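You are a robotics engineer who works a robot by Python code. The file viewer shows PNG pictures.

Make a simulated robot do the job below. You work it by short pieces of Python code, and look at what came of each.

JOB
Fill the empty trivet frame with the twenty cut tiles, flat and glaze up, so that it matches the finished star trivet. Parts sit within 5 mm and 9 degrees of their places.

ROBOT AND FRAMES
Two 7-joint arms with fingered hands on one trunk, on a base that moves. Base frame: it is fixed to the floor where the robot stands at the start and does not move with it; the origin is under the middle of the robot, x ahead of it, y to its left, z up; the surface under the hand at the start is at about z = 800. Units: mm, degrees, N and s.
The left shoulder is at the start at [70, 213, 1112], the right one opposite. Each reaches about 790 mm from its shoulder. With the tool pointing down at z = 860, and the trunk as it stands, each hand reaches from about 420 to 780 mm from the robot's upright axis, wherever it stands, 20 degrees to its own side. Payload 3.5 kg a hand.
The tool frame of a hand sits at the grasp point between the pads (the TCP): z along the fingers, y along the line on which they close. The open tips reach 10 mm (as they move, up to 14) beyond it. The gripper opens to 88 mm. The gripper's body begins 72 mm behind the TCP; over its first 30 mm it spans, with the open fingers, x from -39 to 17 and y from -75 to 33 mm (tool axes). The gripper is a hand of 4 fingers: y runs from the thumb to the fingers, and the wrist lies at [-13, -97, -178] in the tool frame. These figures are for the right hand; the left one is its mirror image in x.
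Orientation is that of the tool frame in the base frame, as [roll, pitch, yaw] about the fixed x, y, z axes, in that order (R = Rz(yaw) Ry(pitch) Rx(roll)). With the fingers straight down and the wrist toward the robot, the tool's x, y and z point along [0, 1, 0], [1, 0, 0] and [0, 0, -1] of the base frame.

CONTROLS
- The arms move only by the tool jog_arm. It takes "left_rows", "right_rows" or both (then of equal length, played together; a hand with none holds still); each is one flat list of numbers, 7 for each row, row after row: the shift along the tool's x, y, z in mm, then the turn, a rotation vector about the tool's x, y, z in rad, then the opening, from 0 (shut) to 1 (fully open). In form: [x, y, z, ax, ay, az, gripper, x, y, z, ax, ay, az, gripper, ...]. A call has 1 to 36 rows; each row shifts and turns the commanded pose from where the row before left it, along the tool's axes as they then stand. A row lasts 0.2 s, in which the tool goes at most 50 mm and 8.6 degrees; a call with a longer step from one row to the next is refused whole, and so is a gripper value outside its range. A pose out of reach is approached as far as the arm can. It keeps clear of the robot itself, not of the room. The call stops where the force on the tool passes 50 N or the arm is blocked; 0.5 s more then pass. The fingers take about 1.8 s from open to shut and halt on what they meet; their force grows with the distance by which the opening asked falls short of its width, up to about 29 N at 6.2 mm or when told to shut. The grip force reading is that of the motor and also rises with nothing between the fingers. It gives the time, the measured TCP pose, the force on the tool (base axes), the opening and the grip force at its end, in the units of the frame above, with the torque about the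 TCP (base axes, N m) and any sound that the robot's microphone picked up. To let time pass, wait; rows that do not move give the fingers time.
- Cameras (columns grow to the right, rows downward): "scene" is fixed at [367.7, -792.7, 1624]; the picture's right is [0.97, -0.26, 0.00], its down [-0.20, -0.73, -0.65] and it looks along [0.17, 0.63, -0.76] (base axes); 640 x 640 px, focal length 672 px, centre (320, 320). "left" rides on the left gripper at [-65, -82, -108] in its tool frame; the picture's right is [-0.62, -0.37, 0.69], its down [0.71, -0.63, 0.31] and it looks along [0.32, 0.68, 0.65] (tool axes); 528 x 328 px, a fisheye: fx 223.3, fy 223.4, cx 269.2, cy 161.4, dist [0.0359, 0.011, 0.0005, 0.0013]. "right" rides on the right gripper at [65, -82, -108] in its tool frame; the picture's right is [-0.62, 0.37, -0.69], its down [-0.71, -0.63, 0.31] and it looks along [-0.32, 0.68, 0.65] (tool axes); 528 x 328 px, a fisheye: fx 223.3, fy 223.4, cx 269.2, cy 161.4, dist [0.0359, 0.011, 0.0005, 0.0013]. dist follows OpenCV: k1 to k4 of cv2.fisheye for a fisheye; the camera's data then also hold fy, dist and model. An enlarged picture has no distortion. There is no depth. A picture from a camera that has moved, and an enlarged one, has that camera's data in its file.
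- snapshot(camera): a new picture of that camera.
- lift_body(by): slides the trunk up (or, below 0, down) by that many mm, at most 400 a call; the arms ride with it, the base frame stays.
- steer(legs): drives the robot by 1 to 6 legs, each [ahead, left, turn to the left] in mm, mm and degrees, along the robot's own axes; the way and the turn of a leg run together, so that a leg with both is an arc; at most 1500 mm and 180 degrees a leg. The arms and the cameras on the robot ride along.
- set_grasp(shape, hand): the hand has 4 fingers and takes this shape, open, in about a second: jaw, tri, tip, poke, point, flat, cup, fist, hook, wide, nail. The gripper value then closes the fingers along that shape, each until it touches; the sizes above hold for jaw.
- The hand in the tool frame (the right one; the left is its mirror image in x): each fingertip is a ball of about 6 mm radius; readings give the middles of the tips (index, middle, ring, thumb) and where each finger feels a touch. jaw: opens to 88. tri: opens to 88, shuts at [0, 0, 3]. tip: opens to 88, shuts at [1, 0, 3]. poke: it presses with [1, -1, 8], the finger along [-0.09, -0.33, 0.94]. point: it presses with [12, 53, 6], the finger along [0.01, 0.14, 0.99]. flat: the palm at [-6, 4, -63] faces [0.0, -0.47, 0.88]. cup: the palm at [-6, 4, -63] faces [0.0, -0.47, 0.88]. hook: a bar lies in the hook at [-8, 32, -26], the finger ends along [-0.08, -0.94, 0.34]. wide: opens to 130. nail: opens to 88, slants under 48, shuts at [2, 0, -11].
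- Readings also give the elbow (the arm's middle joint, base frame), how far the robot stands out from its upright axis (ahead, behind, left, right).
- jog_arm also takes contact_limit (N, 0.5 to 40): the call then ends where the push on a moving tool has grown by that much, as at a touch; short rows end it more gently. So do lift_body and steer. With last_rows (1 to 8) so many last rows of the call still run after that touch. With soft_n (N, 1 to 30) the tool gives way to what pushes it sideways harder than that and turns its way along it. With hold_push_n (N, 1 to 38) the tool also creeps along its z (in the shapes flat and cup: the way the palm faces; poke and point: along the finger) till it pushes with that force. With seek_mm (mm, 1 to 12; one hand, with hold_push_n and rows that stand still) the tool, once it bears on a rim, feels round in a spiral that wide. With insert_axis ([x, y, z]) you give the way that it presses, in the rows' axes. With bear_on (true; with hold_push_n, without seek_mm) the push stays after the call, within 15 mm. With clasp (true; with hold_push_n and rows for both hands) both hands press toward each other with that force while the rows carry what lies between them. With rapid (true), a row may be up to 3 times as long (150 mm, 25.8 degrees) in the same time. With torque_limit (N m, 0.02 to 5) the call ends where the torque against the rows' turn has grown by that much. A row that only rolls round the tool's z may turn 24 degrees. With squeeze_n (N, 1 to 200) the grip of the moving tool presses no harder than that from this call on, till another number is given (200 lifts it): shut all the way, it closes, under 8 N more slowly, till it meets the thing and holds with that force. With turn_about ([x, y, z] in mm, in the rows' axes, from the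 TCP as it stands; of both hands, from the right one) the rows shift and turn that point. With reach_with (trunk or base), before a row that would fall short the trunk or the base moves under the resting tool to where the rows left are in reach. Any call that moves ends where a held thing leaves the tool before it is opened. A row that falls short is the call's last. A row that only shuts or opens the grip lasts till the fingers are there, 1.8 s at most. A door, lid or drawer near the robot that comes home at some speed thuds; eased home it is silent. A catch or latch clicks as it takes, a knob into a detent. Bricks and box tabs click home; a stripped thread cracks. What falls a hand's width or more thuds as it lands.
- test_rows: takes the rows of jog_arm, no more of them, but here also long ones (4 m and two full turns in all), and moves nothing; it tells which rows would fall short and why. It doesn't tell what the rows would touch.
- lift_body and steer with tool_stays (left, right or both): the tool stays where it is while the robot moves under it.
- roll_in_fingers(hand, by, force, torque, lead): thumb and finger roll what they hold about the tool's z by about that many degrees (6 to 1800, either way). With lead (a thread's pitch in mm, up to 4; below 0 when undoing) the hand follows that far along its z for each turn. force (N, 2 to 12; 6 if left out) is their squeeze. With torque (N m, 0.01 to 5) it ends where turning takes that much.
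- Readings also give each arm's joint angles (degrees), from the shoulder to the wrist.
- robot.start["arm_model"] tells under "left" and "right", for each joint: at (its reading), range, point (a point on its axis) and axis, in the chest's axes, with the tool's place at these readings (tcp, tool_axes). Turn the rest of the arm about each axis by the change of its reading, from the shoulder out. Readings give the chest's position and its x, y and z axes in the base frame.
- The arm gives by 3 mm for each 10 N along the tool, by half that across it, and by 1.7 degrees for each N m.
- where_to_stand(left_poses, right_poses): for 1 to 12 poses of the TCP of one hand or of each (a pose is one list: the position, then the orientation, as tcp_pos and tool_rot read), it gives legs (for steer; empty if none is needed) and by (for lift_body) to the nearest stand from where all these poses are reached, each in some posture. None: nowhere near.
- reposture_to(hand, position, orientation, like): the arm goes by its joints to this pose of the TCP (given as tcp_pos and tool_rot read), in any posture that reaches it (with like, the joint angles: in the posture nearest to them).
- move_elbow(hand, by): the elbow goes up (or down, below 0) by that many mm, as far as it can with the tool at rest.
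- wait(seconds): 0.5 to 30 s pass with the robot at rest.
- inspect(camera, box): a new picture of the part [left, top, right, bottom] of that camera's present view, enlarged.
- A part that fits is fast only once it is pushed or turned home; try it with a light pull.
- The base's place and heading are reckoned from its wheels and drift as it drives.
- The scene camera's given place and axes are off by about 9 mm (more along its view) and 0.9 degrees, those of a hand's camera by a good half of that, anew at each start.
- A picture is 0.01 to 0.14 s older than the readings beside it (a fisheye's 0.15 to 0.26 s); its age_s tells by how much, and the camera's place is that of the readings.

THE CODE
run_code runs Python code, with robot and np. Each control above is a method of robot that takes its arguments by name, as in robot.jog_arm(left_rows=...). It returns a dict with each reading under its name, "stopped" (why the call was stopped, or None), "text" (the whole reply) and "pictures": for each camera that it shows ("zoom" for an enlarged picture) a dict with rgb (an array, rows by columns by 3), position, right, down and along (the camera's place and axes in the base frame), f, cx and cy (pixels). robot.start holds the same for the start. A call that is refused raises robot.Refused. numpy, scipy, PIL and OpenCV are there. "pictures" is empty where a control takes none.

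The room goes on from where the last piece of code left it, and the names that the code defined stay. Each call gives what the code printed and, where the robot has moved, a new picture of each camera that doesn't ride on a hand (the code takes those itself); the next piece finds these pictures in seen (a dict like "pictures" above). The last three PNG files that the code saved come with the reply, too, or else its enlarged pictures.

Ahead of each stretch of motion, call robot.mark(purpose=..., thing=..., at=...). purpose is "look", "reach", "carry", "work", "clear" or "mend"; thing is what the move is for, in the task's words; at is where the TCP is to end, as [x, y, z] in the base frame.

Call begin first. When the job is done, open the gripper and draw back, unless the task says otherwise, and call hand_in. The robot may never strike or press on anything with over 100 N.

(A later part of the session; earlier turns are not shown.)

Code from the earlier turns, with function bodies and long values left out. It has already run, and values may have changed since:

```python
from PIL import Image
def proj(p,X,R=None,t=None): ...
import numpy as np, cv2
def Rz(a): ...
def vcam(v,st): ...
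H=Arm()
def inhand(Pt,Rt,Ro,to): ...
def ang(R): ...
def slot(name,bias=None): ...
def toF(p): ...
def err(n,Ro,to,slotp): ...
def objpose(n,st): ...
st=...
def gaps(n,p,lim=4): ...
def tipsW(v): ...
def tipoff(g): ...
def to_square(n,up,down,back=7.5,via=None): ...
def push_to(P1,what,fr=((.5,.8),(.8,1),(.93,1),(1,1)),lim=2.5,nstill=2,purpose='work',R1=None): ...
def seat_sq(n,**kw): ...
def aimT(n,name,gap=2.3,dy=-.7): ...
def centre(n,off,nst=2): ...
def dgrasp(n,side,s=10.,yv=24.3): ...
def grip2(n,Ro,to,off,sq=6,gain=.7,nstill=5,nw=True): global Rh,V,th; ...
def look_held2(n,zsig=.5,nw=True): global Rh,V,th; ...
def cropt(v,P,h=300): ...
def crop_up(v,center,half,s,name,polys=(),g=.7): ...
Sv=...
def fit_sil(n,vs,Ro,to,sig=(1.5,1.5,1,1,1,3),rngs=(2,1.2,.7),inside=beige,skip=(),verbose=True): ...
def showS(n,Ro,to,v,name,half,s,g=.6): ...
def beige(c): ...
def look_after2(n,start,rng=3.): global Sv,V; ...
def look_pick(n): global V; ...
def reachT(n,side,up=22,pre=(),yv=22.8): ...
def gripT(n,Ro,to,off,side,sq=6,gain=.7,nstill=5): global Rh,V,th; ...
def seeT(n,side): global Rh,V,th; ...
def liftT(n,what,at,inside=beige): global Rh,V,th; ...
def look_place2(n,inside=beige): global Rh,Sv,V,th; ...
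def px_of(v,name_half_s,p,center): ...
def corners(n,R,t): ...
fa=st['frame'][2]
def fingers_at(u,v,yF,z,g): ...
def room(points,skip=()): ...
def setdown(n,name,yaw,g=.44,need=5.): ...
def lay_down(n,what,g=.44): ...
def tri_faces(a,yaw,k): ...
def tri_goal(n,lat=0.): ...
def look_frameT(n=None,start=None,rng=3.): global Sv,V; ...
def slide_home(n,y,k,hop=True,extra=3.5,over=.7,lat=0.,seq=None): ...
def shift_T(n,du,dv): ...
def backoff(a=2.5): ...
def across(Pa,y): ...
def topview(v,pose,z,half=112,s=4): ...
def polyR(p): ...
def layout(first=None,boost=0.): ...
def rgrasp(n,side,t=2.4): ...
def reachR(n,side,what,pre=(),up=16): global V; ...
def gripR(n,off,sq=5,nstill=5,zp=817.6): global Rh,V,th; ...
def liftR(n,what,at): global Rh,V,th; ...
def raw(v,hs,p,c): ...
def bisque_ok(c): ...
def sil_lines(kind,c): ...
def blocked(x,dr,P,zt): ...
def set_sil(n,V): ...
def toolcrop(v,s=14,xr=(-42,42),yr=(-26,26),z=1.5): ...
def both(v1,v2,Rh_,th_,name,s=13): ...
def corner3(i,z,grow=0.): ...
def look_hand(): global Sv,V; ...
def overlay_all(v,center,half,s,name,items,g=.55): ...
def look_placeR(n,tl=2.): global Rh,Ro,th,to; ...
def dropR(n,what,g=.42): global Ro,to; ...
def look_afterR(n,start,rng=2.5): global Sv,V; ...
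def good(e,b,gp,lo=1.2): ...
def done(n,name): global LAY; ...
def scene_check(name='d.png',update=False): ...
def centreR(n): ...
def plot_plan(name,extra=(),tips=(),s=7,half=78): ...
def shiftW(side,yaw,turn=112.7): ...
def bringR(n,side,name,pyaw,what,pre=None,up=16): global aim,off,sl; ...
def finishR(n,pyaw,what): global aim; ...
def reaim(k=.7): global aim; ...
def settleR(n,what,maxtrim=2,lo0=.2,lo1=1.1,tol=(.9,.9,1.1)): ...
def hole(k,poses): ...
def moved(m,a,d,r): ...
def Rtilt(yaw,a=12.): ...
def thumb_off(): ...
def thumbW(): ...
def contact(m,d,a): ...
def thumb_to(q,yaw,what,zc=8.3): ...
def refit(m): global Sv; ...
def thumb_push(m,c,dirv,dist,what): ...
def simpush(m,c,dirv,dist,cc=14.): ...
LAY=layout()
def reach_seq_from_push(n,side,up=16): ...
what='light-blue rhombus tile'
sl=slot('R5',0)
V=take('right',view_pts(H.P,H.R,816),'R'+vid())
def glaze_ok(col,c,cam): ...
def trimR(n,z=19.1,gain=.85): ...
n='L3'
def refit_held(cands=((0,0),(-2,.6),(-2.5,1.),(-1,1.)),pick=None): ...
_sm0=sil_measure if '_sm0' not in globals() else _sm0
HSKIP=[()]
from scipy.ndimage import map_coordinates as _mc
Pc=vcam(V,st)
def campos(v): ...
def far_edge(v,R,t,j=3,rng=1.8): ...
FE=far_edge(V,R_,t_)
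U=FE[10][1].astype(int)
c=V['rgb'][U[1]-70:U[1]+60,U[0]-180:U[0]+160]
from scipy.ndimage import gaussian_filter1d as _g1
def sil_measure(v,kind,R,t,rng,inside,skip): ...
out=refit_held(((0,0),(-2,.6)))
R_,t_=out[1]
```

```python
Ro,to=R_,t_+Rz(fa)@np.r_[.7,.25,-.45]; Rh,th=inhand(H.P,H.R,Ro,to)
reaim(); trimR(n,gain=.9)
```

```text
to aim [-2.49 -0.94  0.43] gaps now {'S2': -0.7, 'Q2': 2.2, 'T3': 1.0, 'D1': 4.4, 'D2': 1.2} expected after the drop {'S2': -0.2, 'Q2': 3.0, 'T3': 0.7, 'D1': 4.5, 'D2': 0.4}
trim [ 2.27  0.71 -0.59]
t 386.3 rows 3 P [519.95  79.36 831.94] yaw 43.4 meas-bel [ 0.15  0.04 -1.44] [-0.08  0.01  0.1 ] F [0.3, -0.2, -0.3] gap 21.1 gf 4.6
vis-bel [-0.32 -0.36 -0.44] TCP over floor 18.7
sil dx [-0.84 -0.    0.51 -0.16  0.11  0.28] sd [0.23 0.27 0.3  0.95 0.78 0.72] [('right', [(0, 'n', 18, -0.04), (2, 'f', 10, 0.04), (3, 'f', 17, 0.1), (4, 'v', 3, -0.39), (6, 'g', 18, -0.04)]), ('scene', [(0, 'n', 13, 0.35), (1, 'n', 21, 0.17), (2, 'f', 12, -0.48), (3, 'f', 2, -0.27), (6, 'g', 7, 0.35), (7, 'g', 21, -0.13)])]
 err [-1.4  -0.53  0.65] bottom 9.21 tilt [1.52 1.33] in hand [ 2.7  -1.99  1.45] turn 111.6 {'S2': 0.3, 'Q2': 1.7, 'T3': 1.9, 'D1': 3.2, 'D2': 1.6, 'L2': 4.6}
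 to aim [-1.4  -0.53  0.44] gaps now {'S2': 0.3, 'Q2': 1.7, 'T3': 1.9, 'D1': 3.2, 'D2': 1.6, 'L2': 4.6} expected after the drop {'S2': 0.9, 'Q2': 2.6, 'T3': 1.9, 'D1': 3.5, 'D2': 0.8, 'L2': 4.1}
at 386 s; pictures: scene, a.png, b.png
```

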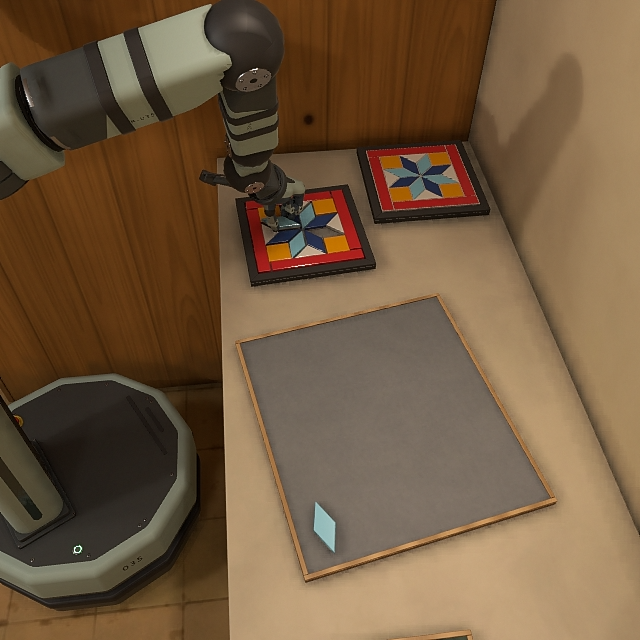

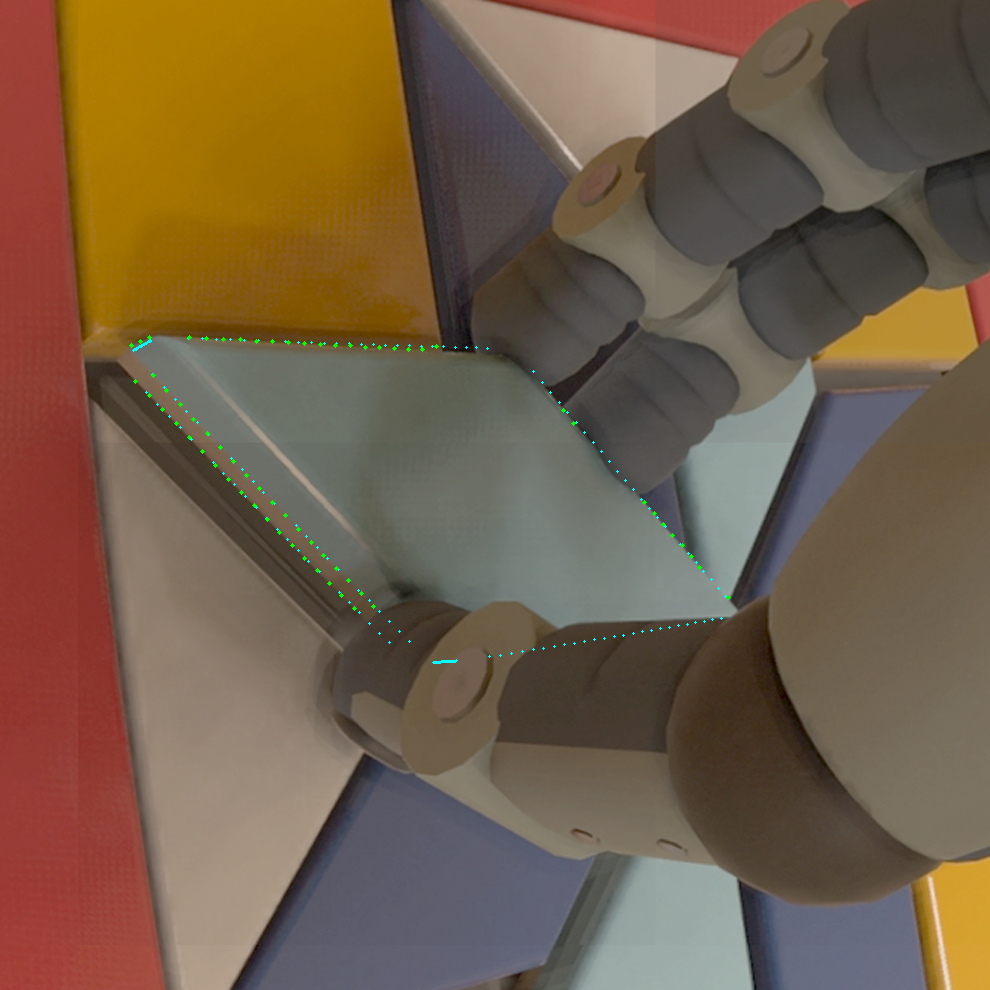

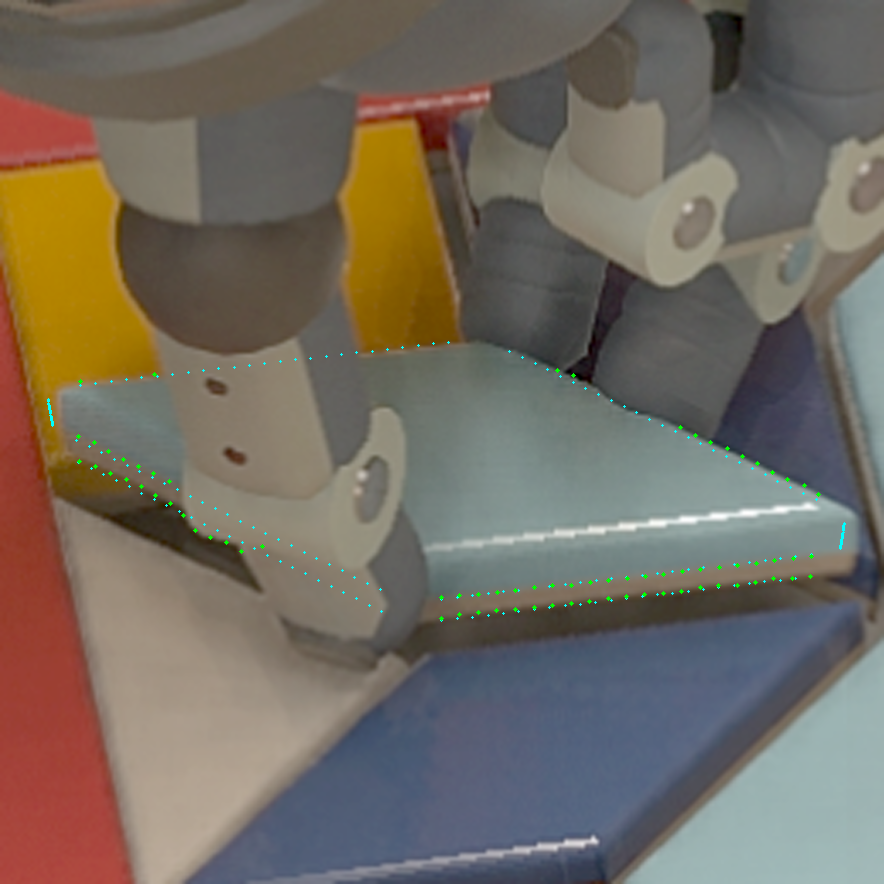

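```python
to=to+Rz(fa)@np.r_[.9,.1,-.4]; reaim()
HSKIP[0]=()
dropR(n,what,g=.44)
```

```text
to aim [-0.5  -0.43  0.44] gaps now {'S2': 1.2, 'Q2': 1.7, 'T3': 2.6, 'D1': 2.5, 'D2': 1.7, 'L2': 3.7} expected after the drop {'S2': 1.8, 'Q2': 2.5, 'T3': 2.6, 'D3': 4.9, 'D1': 2.8, 'D2': 0.9, 'L2': 3.2}
t 387.9 rows 2 P [519.62  78.99 831.5 ] yaw 43.3 meas-bel [ 0.68  0.11 -0.9 ] [ 0.01  0.05 -0.14] F [-1.2, 0.8, -0.6] gap 37.5 gf 0.1
touch None []
hand vis-bel [0.58 0.12 0.11]
sil dx [ 0.79 -2.22  0.01  0.    0.   -0.84] sd [0.28 0.18 0.05 0.05 0.05 0.42] [('right', [(2, 'f', 21, 0.05), (3, 'f', 20, 0.11), (4, 'v', 1, -0.15)]), ('scene', [(2, 'f', 21, -0.04), (3, 'f', 11, -0.36), (4, 'v', 1, -0.04), (5, 'v', 1, 1.19)])]
 FLAT fit: err [-1.01 -0.7  -0.46] gaps {'S2': 2.3, 'Q2': 3.7, 'T3': 1.9, 'D3': 4.7, 'D4': 4.6, 'D1': 3.5, 'D2': -0.4, 'L1': 4.3, 'L2': 3.0} shift on release [ 0.9  -2.18 -0.84] hand yaw 43
at 388 s; pictures: scene, a.png, b.png
```

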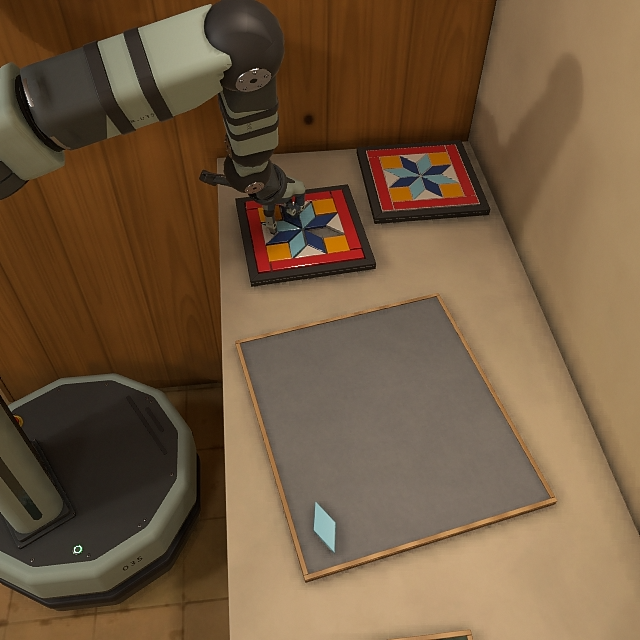

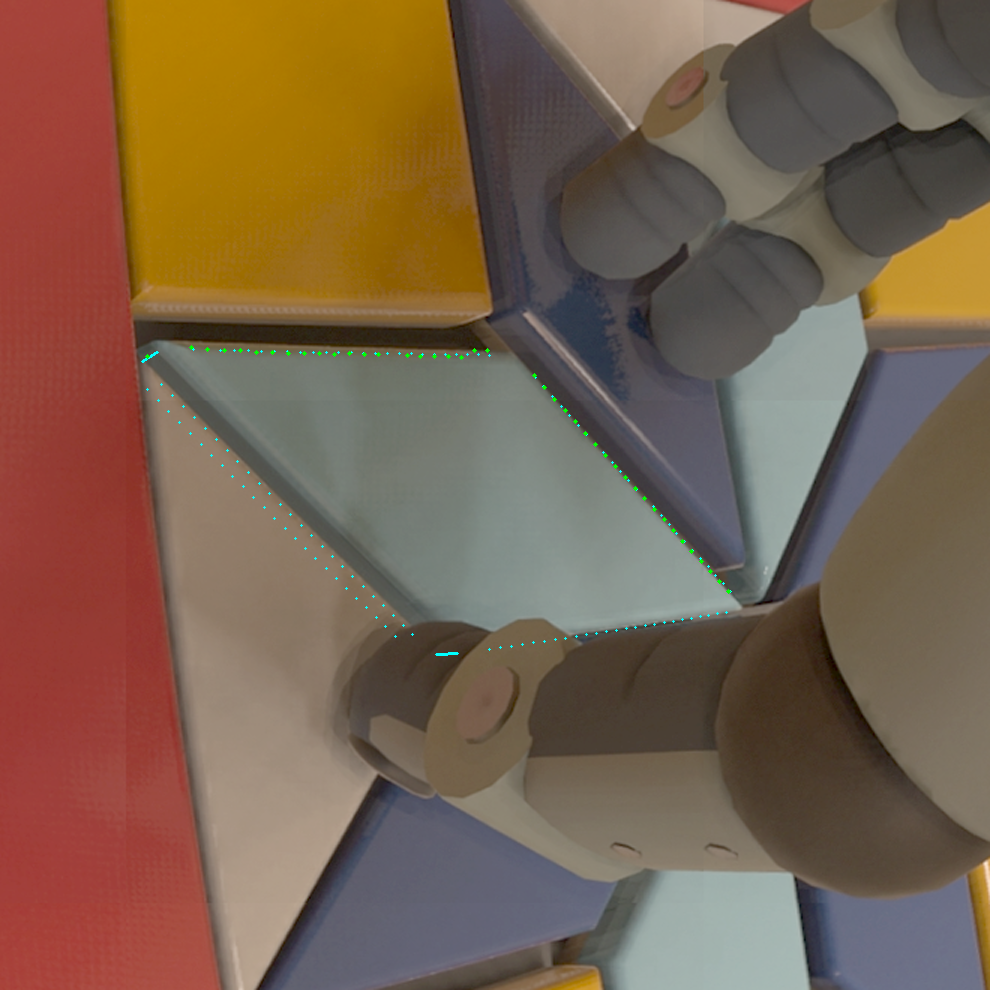

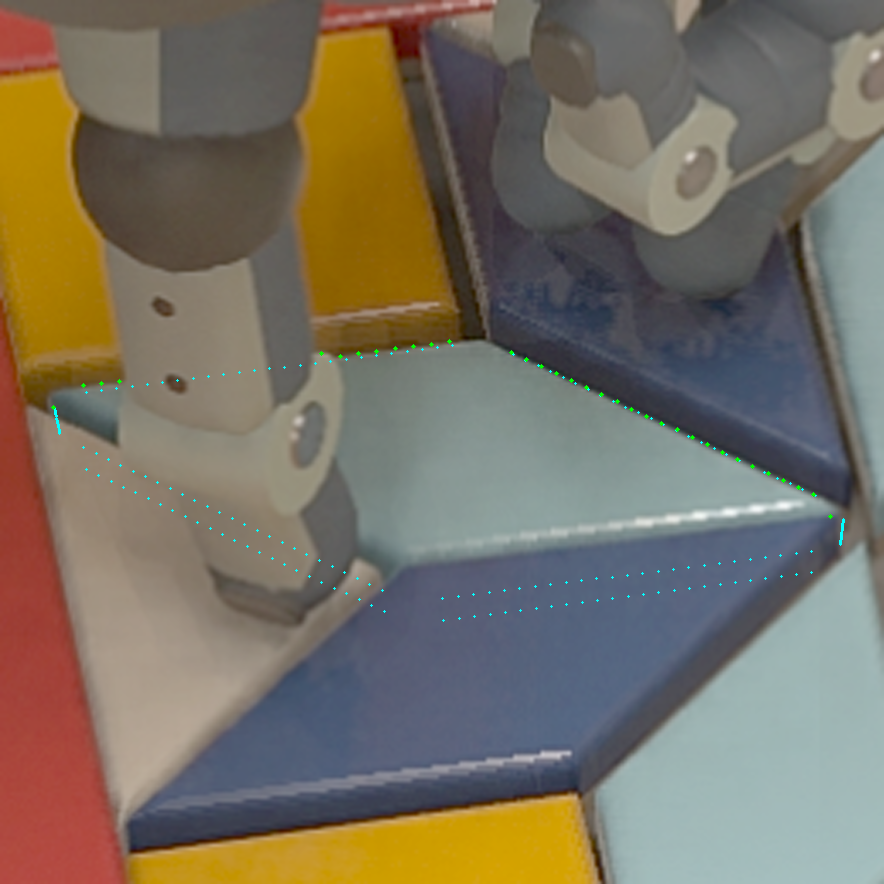

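```python
HSKIP[0]=(3,); set_sil(n,V)
Ro,to=fit_sil(n,[V,Sv],Ro,to+Rz(fa)@np.r_[-.5,.5,0],sig=(2,2,.05,.05,.05,4),rngs=(1.,.7,.6)); print(err(n,Ro,to,sl),gaps(n,toF(np.r_[to[:2],ang(Ro)])))
HSKIP[0]=()
done(n,'R3')
n='L4'; H.side=-1; H.slot='R7'; sl=slot('R7',0); aim=LAY['R7']-shiftW(-1,42)
res_=reachR(n,-1,what,pre=[(H.P+[0,0,4],H.R,H.g)],up=16)
e,off=res_
showS(n,*objpose(n,st),V,'a.png',400,1.1)
_=scene_check('d.png')
```

```text
sil dx [-0.06  0.16  0.   -0.    0.   -0.24] sd [0.26 0.21 0.05 0.05 0.05 0.5 ] [('right', [(2, 'f', 21, 0.07), (4, 'v', 2, 0.31)]), ('scene', [(2, 'f', 21, 0.0), (3, 'f', 11, 0.0), (4, 'v', 1, 0.0), (5, 'v', 1, 0.45)])]
[-1.57 -0.04 -0.69] {'S2': 1.8, 'Q2': 3.0, 'T3': 1.9, 'D1': 3.4, 'D2': 0.3, 'L2': 3.6}
('L3', -1, array([-1.3 , -0.86, -1.08]))
least gap 1.35
R7 [ 1.68 -1.26 -0.22] {'S1': 1.6, 'Q3': 2.0, 'T4': 2.5, 'D3': 1.4, 'D4': 1.4, 'L2': 3.4, 'L3': 3.2}
t 393.4 rows 26 P [ 454.01 -475.27  819.6 ] yaw -17.4 meas-bel [1.09 1.07 0.7 ] [ 0.13 -0.25  0.06] F [-1.0, 0.5, -0.5] gap 36.8 gf 0.0
touch None
R233 69 mad 0.02 out 0.00
view R233 [-0.87 -0.87 -0.04 -0.01 -0.    0.04] sd [0.24 0.35 0.41 0.13 0.13 0.12] {'L4': 69}
vis-bel [0.2  0.3  0.42]
tile in tool [ 2.05 -0.91  3.22] wanted [ 2.4 -0.8] z 820.0225328778373
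frame shift [-0.05 -0.26  0.01] [0.07 0.15 0.07]
Q1 Q0 change [0.06 0.08 0.  ] err [ 1.3   2.32 -0.2 ]
Q2 Q1 change [0.01 0.24 0.47] err [-2.32  2.28  0.25]
Q3 Q3 change [-0.    0.01  0.04] err [ 2.13 -2.23  0.09]
Q4 Q2 change [ 0.2   0.09 -0.06] err [-2.09 -2.07  0.03]
T2 T1 change [0.23 0.05 0.16] err [-0.11  2.22  0.01]
T1 T3 change [ 0.18  0.18 -0.1 ] err [ 1.12 -2.06  0.04]
T4 T0 change [ 0.62  0.49 -0.31] err [ 2.16  1.3  -0.06]
T3 T2 change [ 0.15  0.15 -0.11] err [-2.18 -0.25 -0.11]
D3 R6 change [-0.01  0.43 -0.01] err [ 0.63 -1.   -1.49]
D4 R0 change [-0.04 -0.11  0.13] err [ 1.87 -0.11  1.77]
D1 R2 change [ 0.25  0.5  -0.15] err [-0.51  2.91 -0.09]
D2 R4 change [0.8  0.56 0.03] err [-1.31  1.44 -0.69]
L1 R5 change [-0.1   0.28  0.35] err [-2.24 -2.44 -1.67]
L2 R1 change [ 0.04 -0.02  0.09] err [ 0.26 -1.28 -0.59]
L3 R3 change [ 0.1   0.11 -0.08] err [-1.47  0.07 -0.78]
at 393 s; pictures: scene, a.png, d.png
```

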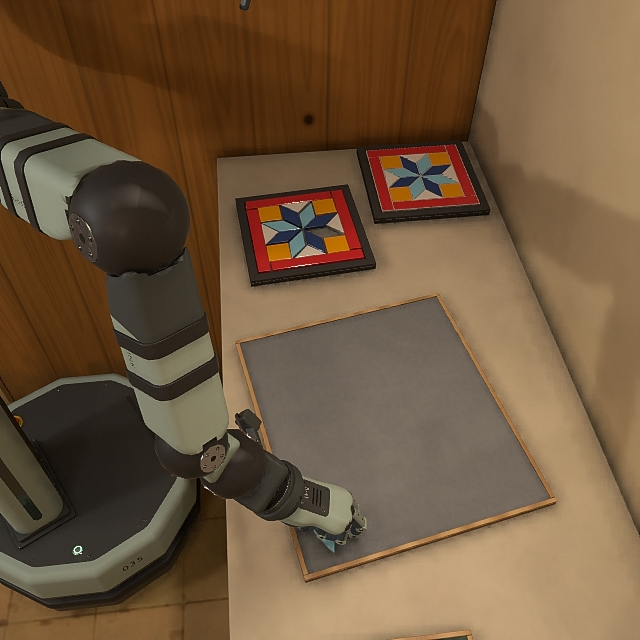

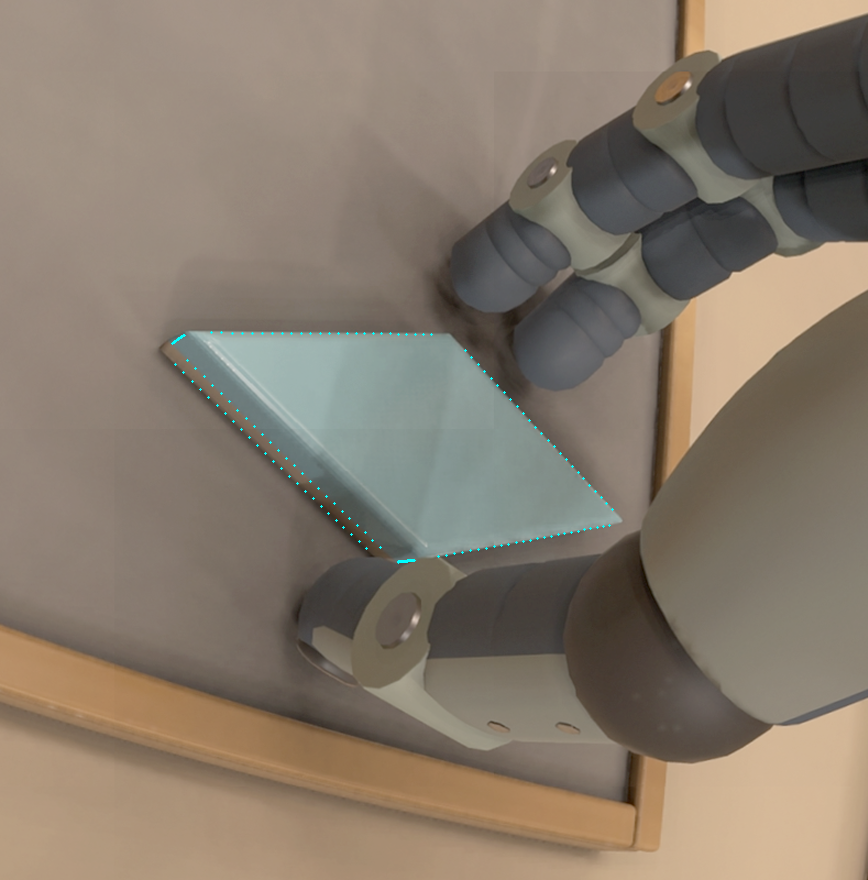

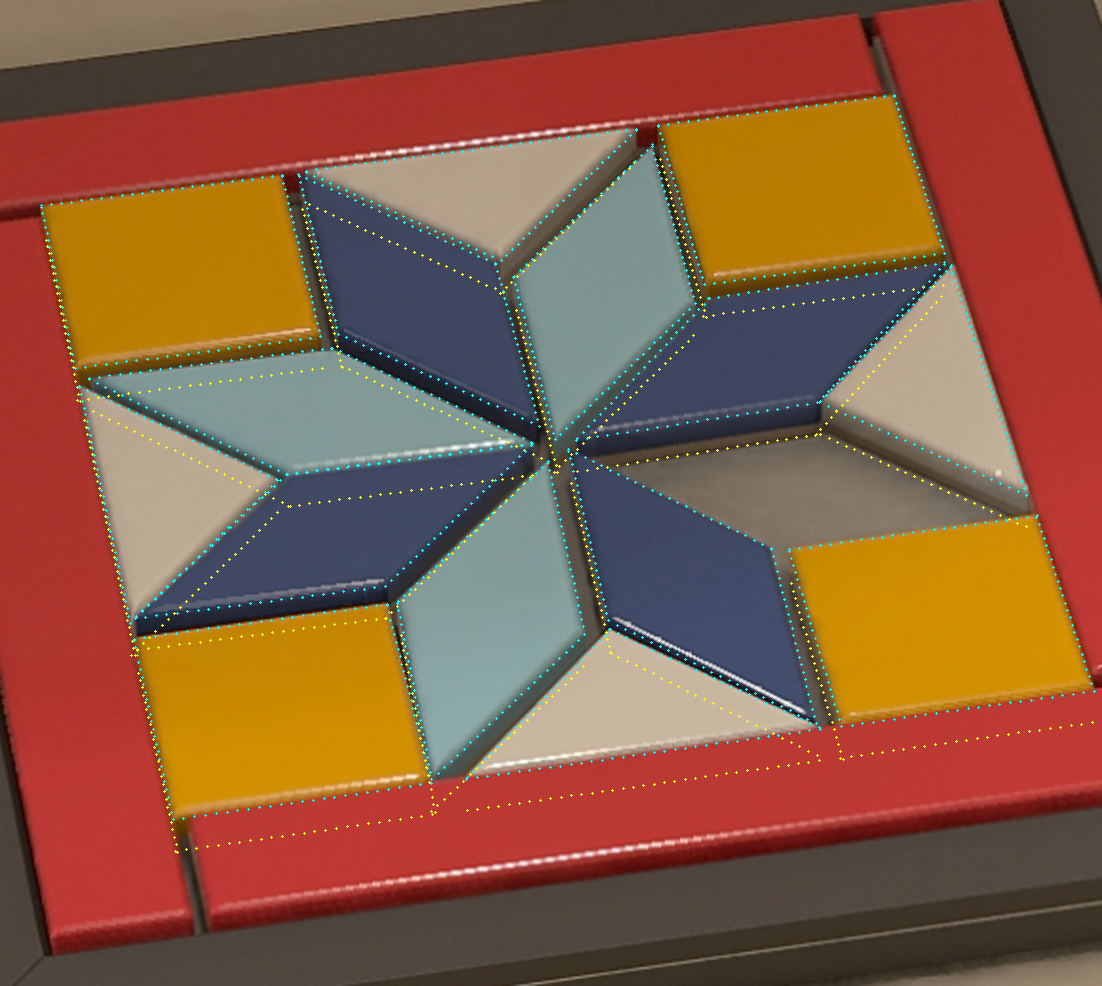

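```python
ok=finishR(n,42,what); print(ok)
```

```text
t 395.0 rows 6 P [ 454.21 -474.97  817.6 ] yaw -17.4 meas-bel [ 0.29 -1.33  0.6 ] [ 0.06  0.19 -0.24] F [-0.1, 0.0, 1.7] gap 23.0 gf 5.3
tips [[6.4, 17.1, 3.7], [-6.3, 16.4, 2.4], [-21.1, -6.3, -49.8], [0.3, -18.8, 2.0]] touch [[6.4, 11.8, 2.7], [-9.2, 13.5, 5.9], None, [-0.9, -15.3, 2.8]] Fmean [0.29, -0.13, 2.67]
nothing seen
vis-bel [-0.07 -1.19  0.43] points 0
tile L4 dx [-0.21 -0.79 -0.01 -0.05  0.01 -0.84] sd [0.25 0.31 0.45 0.42 0.48 0.27] [[(0, 18, 0.0), (1, 12, 0.16), (2, 14, -0.0), (3, 22, 0.0)]]
moved [-0.21 -0.79] -0.84
IN HAND [ 2.39 -1.16  1.23] turn 111.96
t 396.5 rows 7 P [ 454.21 -474.97  828.6 ] yaw -17.4 meas-bel [-0.61  1.77  0.3 ] [ 0.16  0.16 -0.24] F [0.3, 0.2, -0.3] gap 22.9 gf 5.1
[[6.4, 17.1, 3.7], [-7.3, 17.4, 4.8], [-21.3, -3.7, -53.6], [0.3, -18.8, 2.0]] [[6.4, 11.8, 3.0], [-6.9, 12.0, 4.5], None, [0.1, -15.2, 2.2]]
nothing seen
vis-bel [-0.71  1.15  0.27]
tile L4 dx [-0.17 -0.1  -0.11  0.99  0.41 -0.08] sd [0.21 0.26 0.38 0.58 1.12 0.32] [[(0, 19, 0.01), (1, 11, 0.23), (2, 14, 0.01), (3, 23, 0.01)]]
IN HAND [ 2.24 -1.29  1.34] turn 111.88 tilt [1.02 0.39] clear 10.7
t 401.6 rows 25 P [589.41  45.21 833.34] yaw 43.0 meas-bel [-2.81  0.89 -2.44] [-0.07  0.07 -0.09] F [0.1, 0.8, -0.7] gap 23.3 gf 5.2
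touch [[7.0, 13.4, 3.9], [-7.1, 11.9, 3.3], None, [1.3, -14.7, 2.4]] q [111.1, 26.1, 14.7, 99.6, -2.5, 16.7, -45.7] elbow [441.3, -150.9, 1267.5]
vis-bel [-2.37  0.03 -2.13] TCP over floor 18.4
sil dx [-0.16  0.25  0.06  0.3   0.61 -0.52] sd [0.18 0.16 0.21 0.78 0.6  0.43] [('right', [(0, 'n', 18, -0.06), (1, 'f', 11, 0.22), (2, 'f', 10, -0.0), (3, 'f', 18, -0.0), (4, 'v', 2, -0.11), (6, 'g', 17, 0.01)]), ('scene', [(0, 'n', 8, 0.0), (1, 'n', 21, 0.15), (2, 'f', 10, -0.0), (3, 'f', 11, -0.01), (4, 'v', 2, -0.74), (5, 'v', 3, -0.6), (6, 'g', 8, 0.01), (7, 'g', 21, -0.15)])]
 err [-2.54  0.15 -0.61] bottom 9.09 tilt [0.3 1.6] in hand [ 2.53 -1.23  1.29] turn 111.4 {'S1': 4.7, 'Q3': 3.0, 'T4': 3.9, 'D3': -0.0, 'D4': 0.3, 'D1': 4.5, 'D2': 2.8, 'L1': 4.1, 'L2': 1.0, 'L3': 1.9}
 to aim [-2.68  0.43 -0.07] gaps now {'S1': 4.7, 'Q3': 3.0, 'T4': 3.9, 'D3': -0.0, 'D4': 0.3, 'D1': 4.5, 'D2': 2.8, 'L1': 4.1, 'L2': 1.0, 'L3': 1.9} expected after the drop {'S1': 4.2, 'Q3': 2.2, 'T4': 4.2, 'D3': -0.3, 'D4': 1.2, 'D2': 3.8, 'L1': 3.8, 'L2': 1.9, 'L3': 1.7}
True
at 402 s; pictures: scene, c.png, a.png, b.png
```

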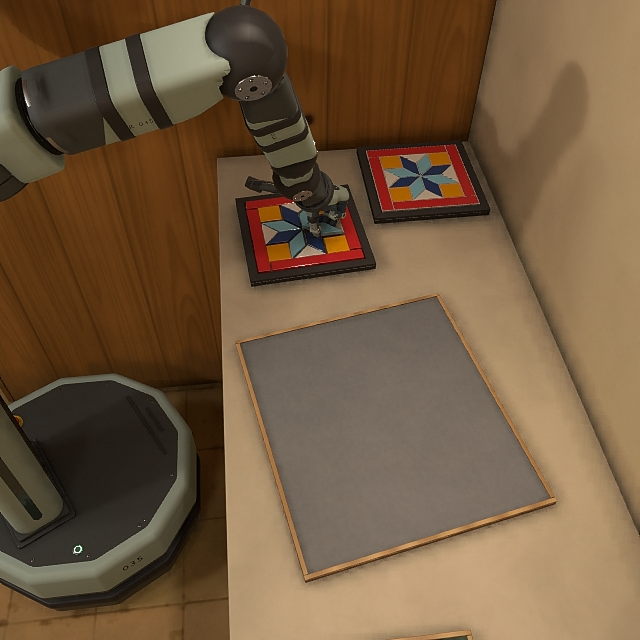

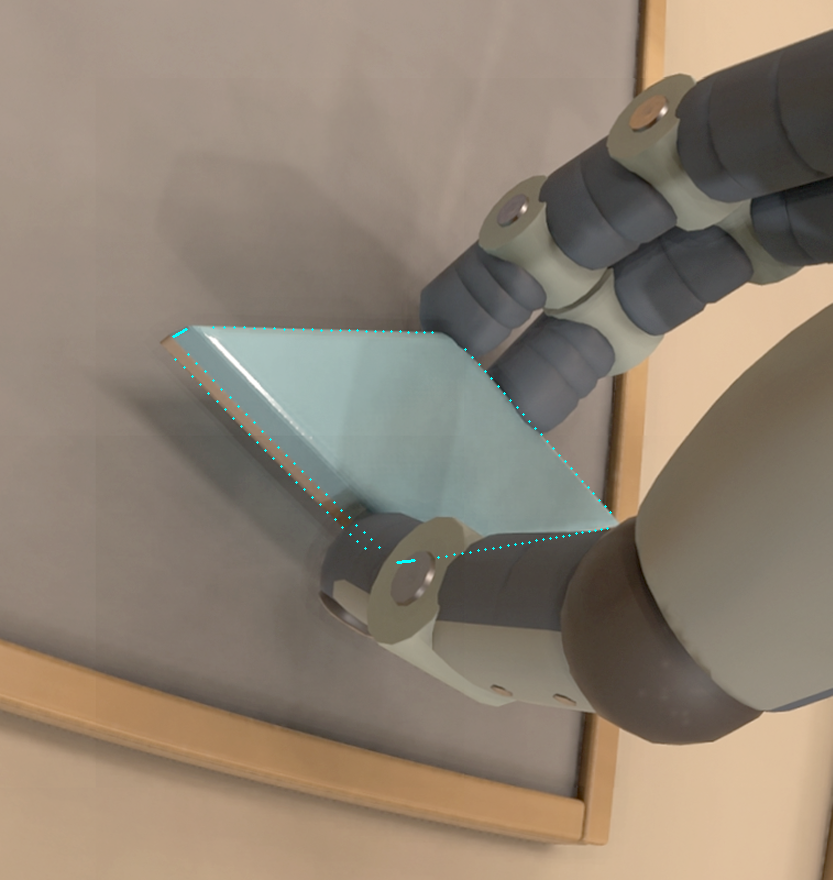

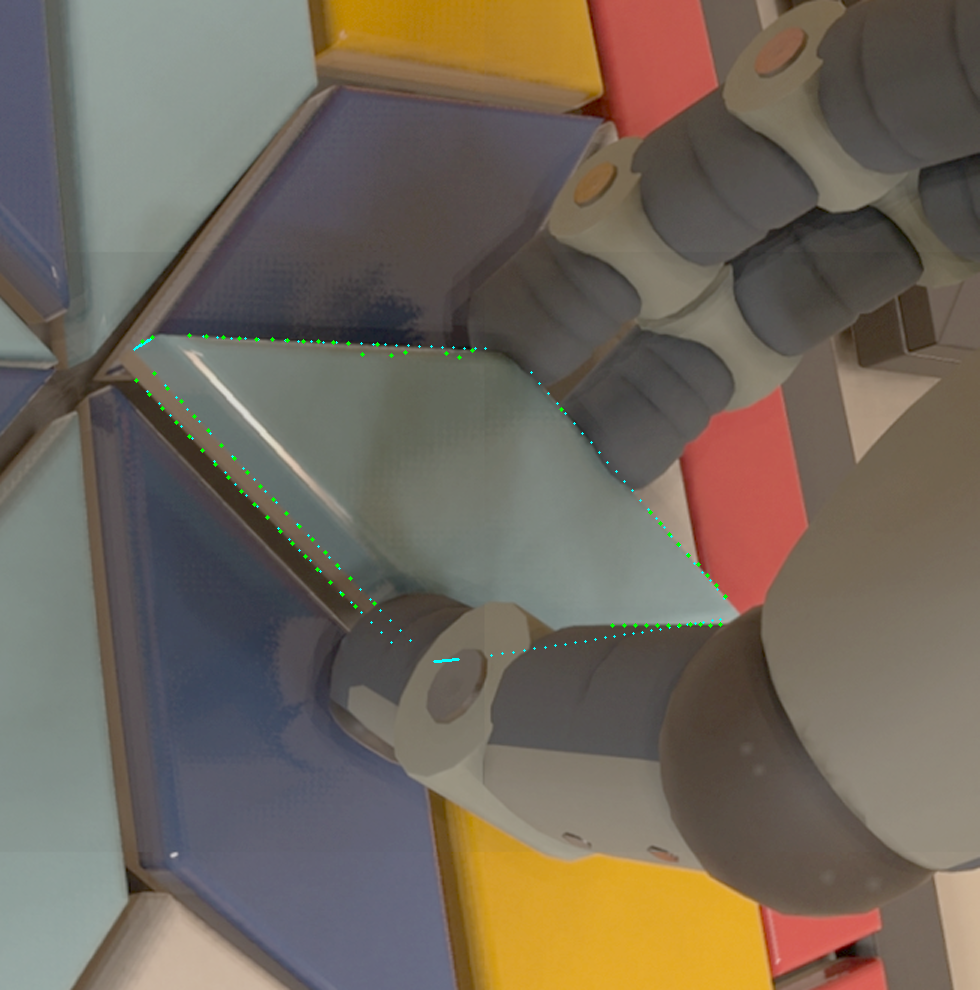

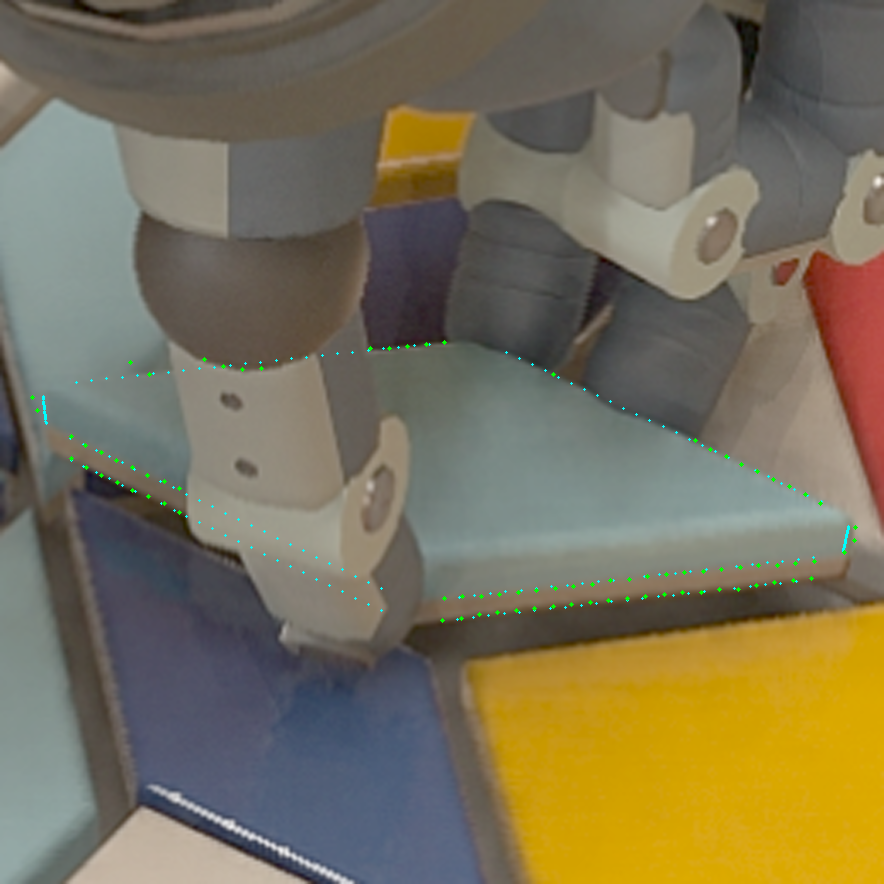

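```python
HSKIP[0]=(1,)
trimR(n,z=19.0,gain=1.0)
```

```text
trim [ 2.66 -0.57  0.63]
t 402.4 rows 3 P [589.69  44.67 831.84] yaw 42.9 meas-bel [0.81 2.03 0.26] [ 0.11 -0.01  0.  ] F [0.2, 0.1, -0.8] gap 23.3 gf 4.3
vis-bel [-0.14  0.75  0.45] TCP over floor 19.5
sil dx [-0.01 -0.09  0.18  0.02 -0.2  -0.16] sd [0.19 0.27 0.28 0.72 0.72 0.67] [('right', [(0, 'n', 18, -0.12), (2, 'f', 11, -0.07), (3, 'f', 18, -0.01), (4, 'v', 3, -0.34), (6, 'g', 16, -0.06)]), ('scene', [(0, 'n', 8, 0.15), (1, 'n', 21, 0.13), (2, 'f', 11, -0.15), (3, 'f', 10, -0.04), (4, 'v', 3, 0.19), (5, 'v', 3, -0.9), (6, 'g', 8, 0.14), (7, 'g', 21, -0.16)])]
 err [-0.19  0.65 -0.25] bottom 10.35 tilt [0.32 1.42] in hand [ 2.47 -1.31  1.11] turn 111.2 {'S1': 2.3, 'Q3': 3.1, 'T4': 2.0, 'D3': 2.0, 'D4': -0.0, 'D1': 4.1, 'D2': 4.4, 'L2': 2.0, 'L3': 3.9}
 to aim [-0.19  0.65 -0.13] gaps now {'S1': 2.3, 'Q3': 3.1, 'T4': 2.0, 'D3': 2.0, 'D4': -0.0, 'D1': 4.1, 'D2': 4.4, 'L2': 2.0, 'L3': 3.9} expected after the drop {'S1': 1.7, 'Q3': 2.4, 'T4': 2.3, 'D3': 1.6, 'D4': 1.0, 'L2': 3.1, 'L3': 3.5}
at 402 s; pictures: scene, a.png, b.png
```

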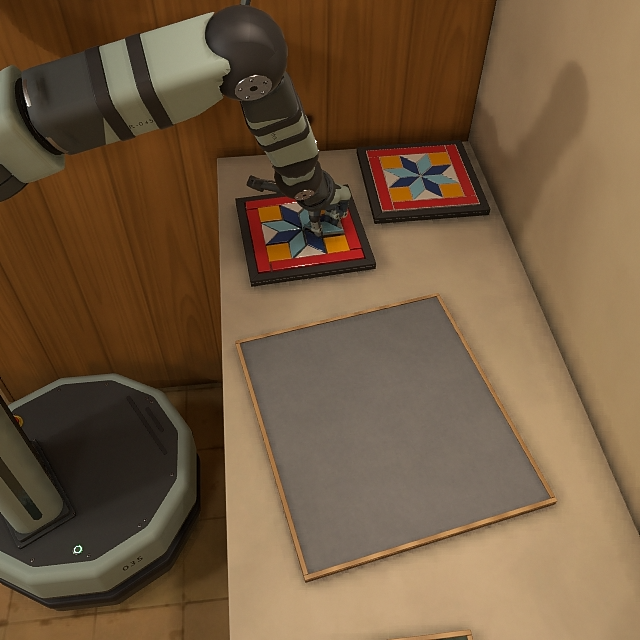

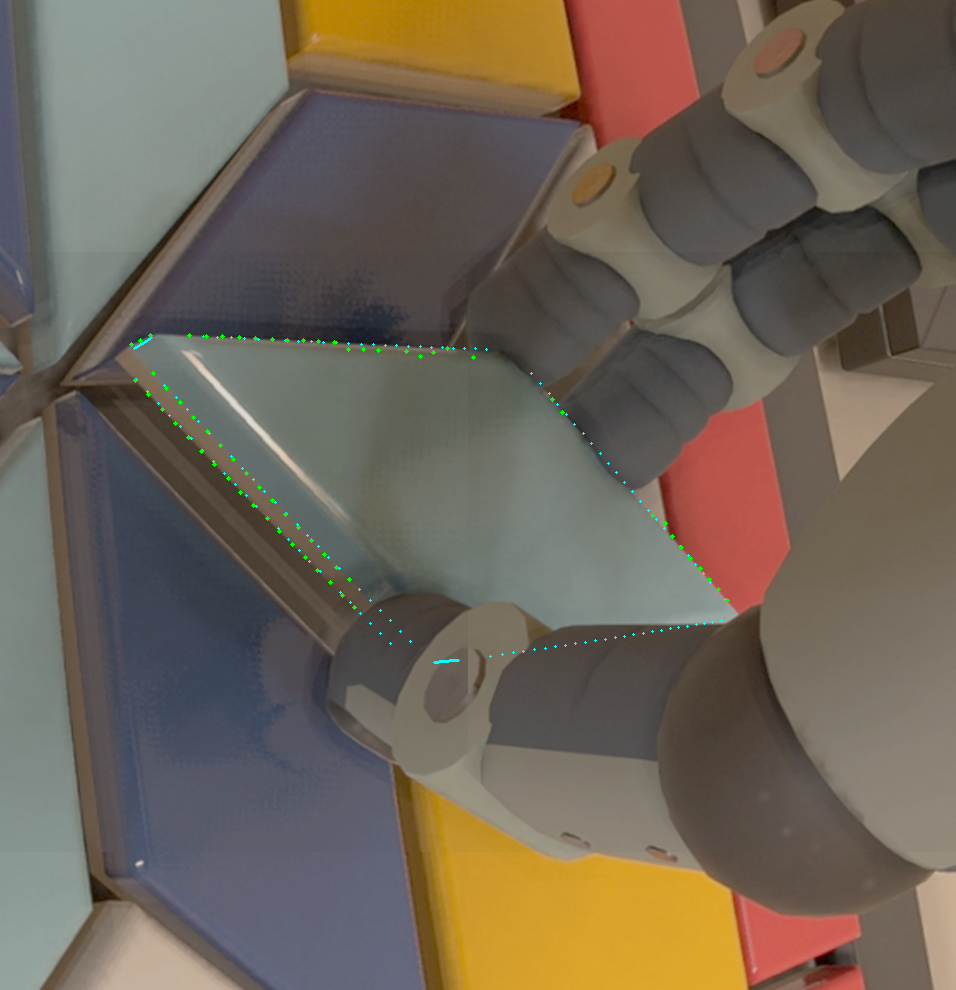

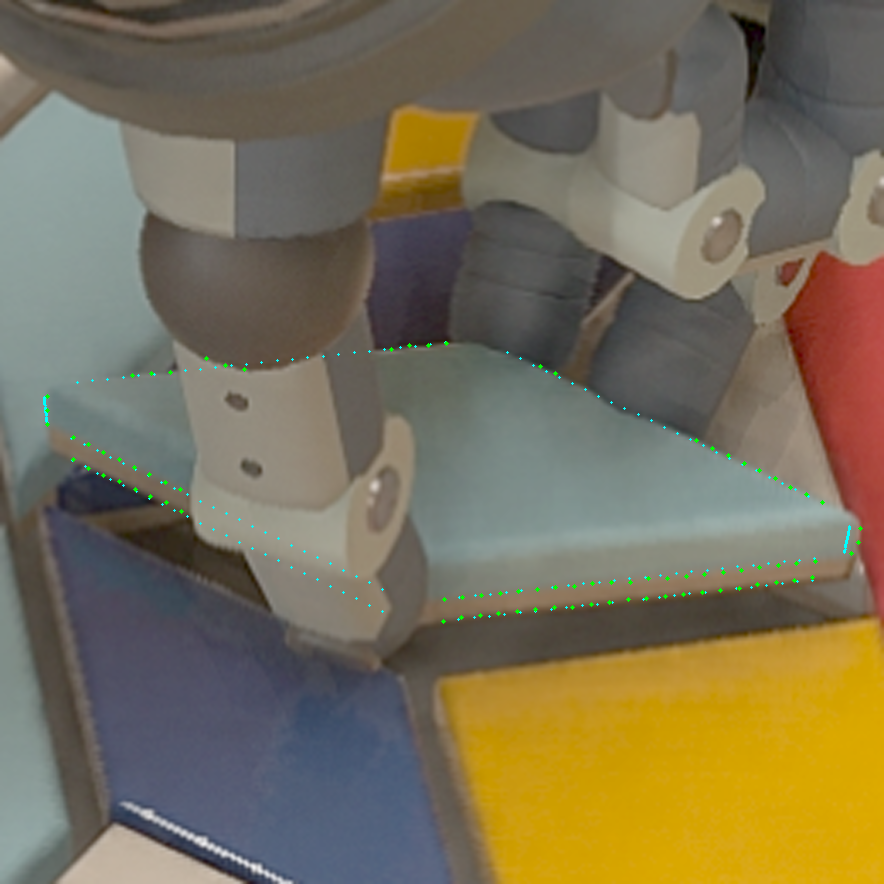

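```python
HSKIP[0]=()
dropR(n,what,g=.44)
```

```text
t 403.9 rows 2 P [589.55  45.42 832.29] yaw 42.9 meas-bel [ 1.25  0.98 -0.29] [ 0.12 -0.03  0.03] F [-0.2, 0.3, -0.7] gap 38.6 gf 0.1
touch None []
hand vis-bel [ 0.68 -0.32 -0.02]
sil dx [ 1.53 -2.04  0.01  0.   -0.   -0.17] sd [0.22 0.1  0.05 0.05 0.05 0.27] [('right', [(1, 'f', 15, -0.06), (2, 'f', 21, -0.01), (3, 'f', 21, 0.01), (4, 'v', 1, 0.15)]), ('scene', [(2, 'f', 21, -0.01), (3, 'f', 11, -0.14), (4, 'v', 1, -0.3)])]
 FLAT fit: err [ 2.76 -1.94 -0.69] gaps {'S1': 0.7, 'Q3': 1.1, 'T4': 2.2, 'D3': 1.9, 'D4': 1.8, 'D1': 6.0, 'L2': 4.5, 'L3': 3.8} shift on release [ 1.63 -1.96 -0.17] hand yaw 43
at 404 s; pictures: scene, a.png, b.png
```

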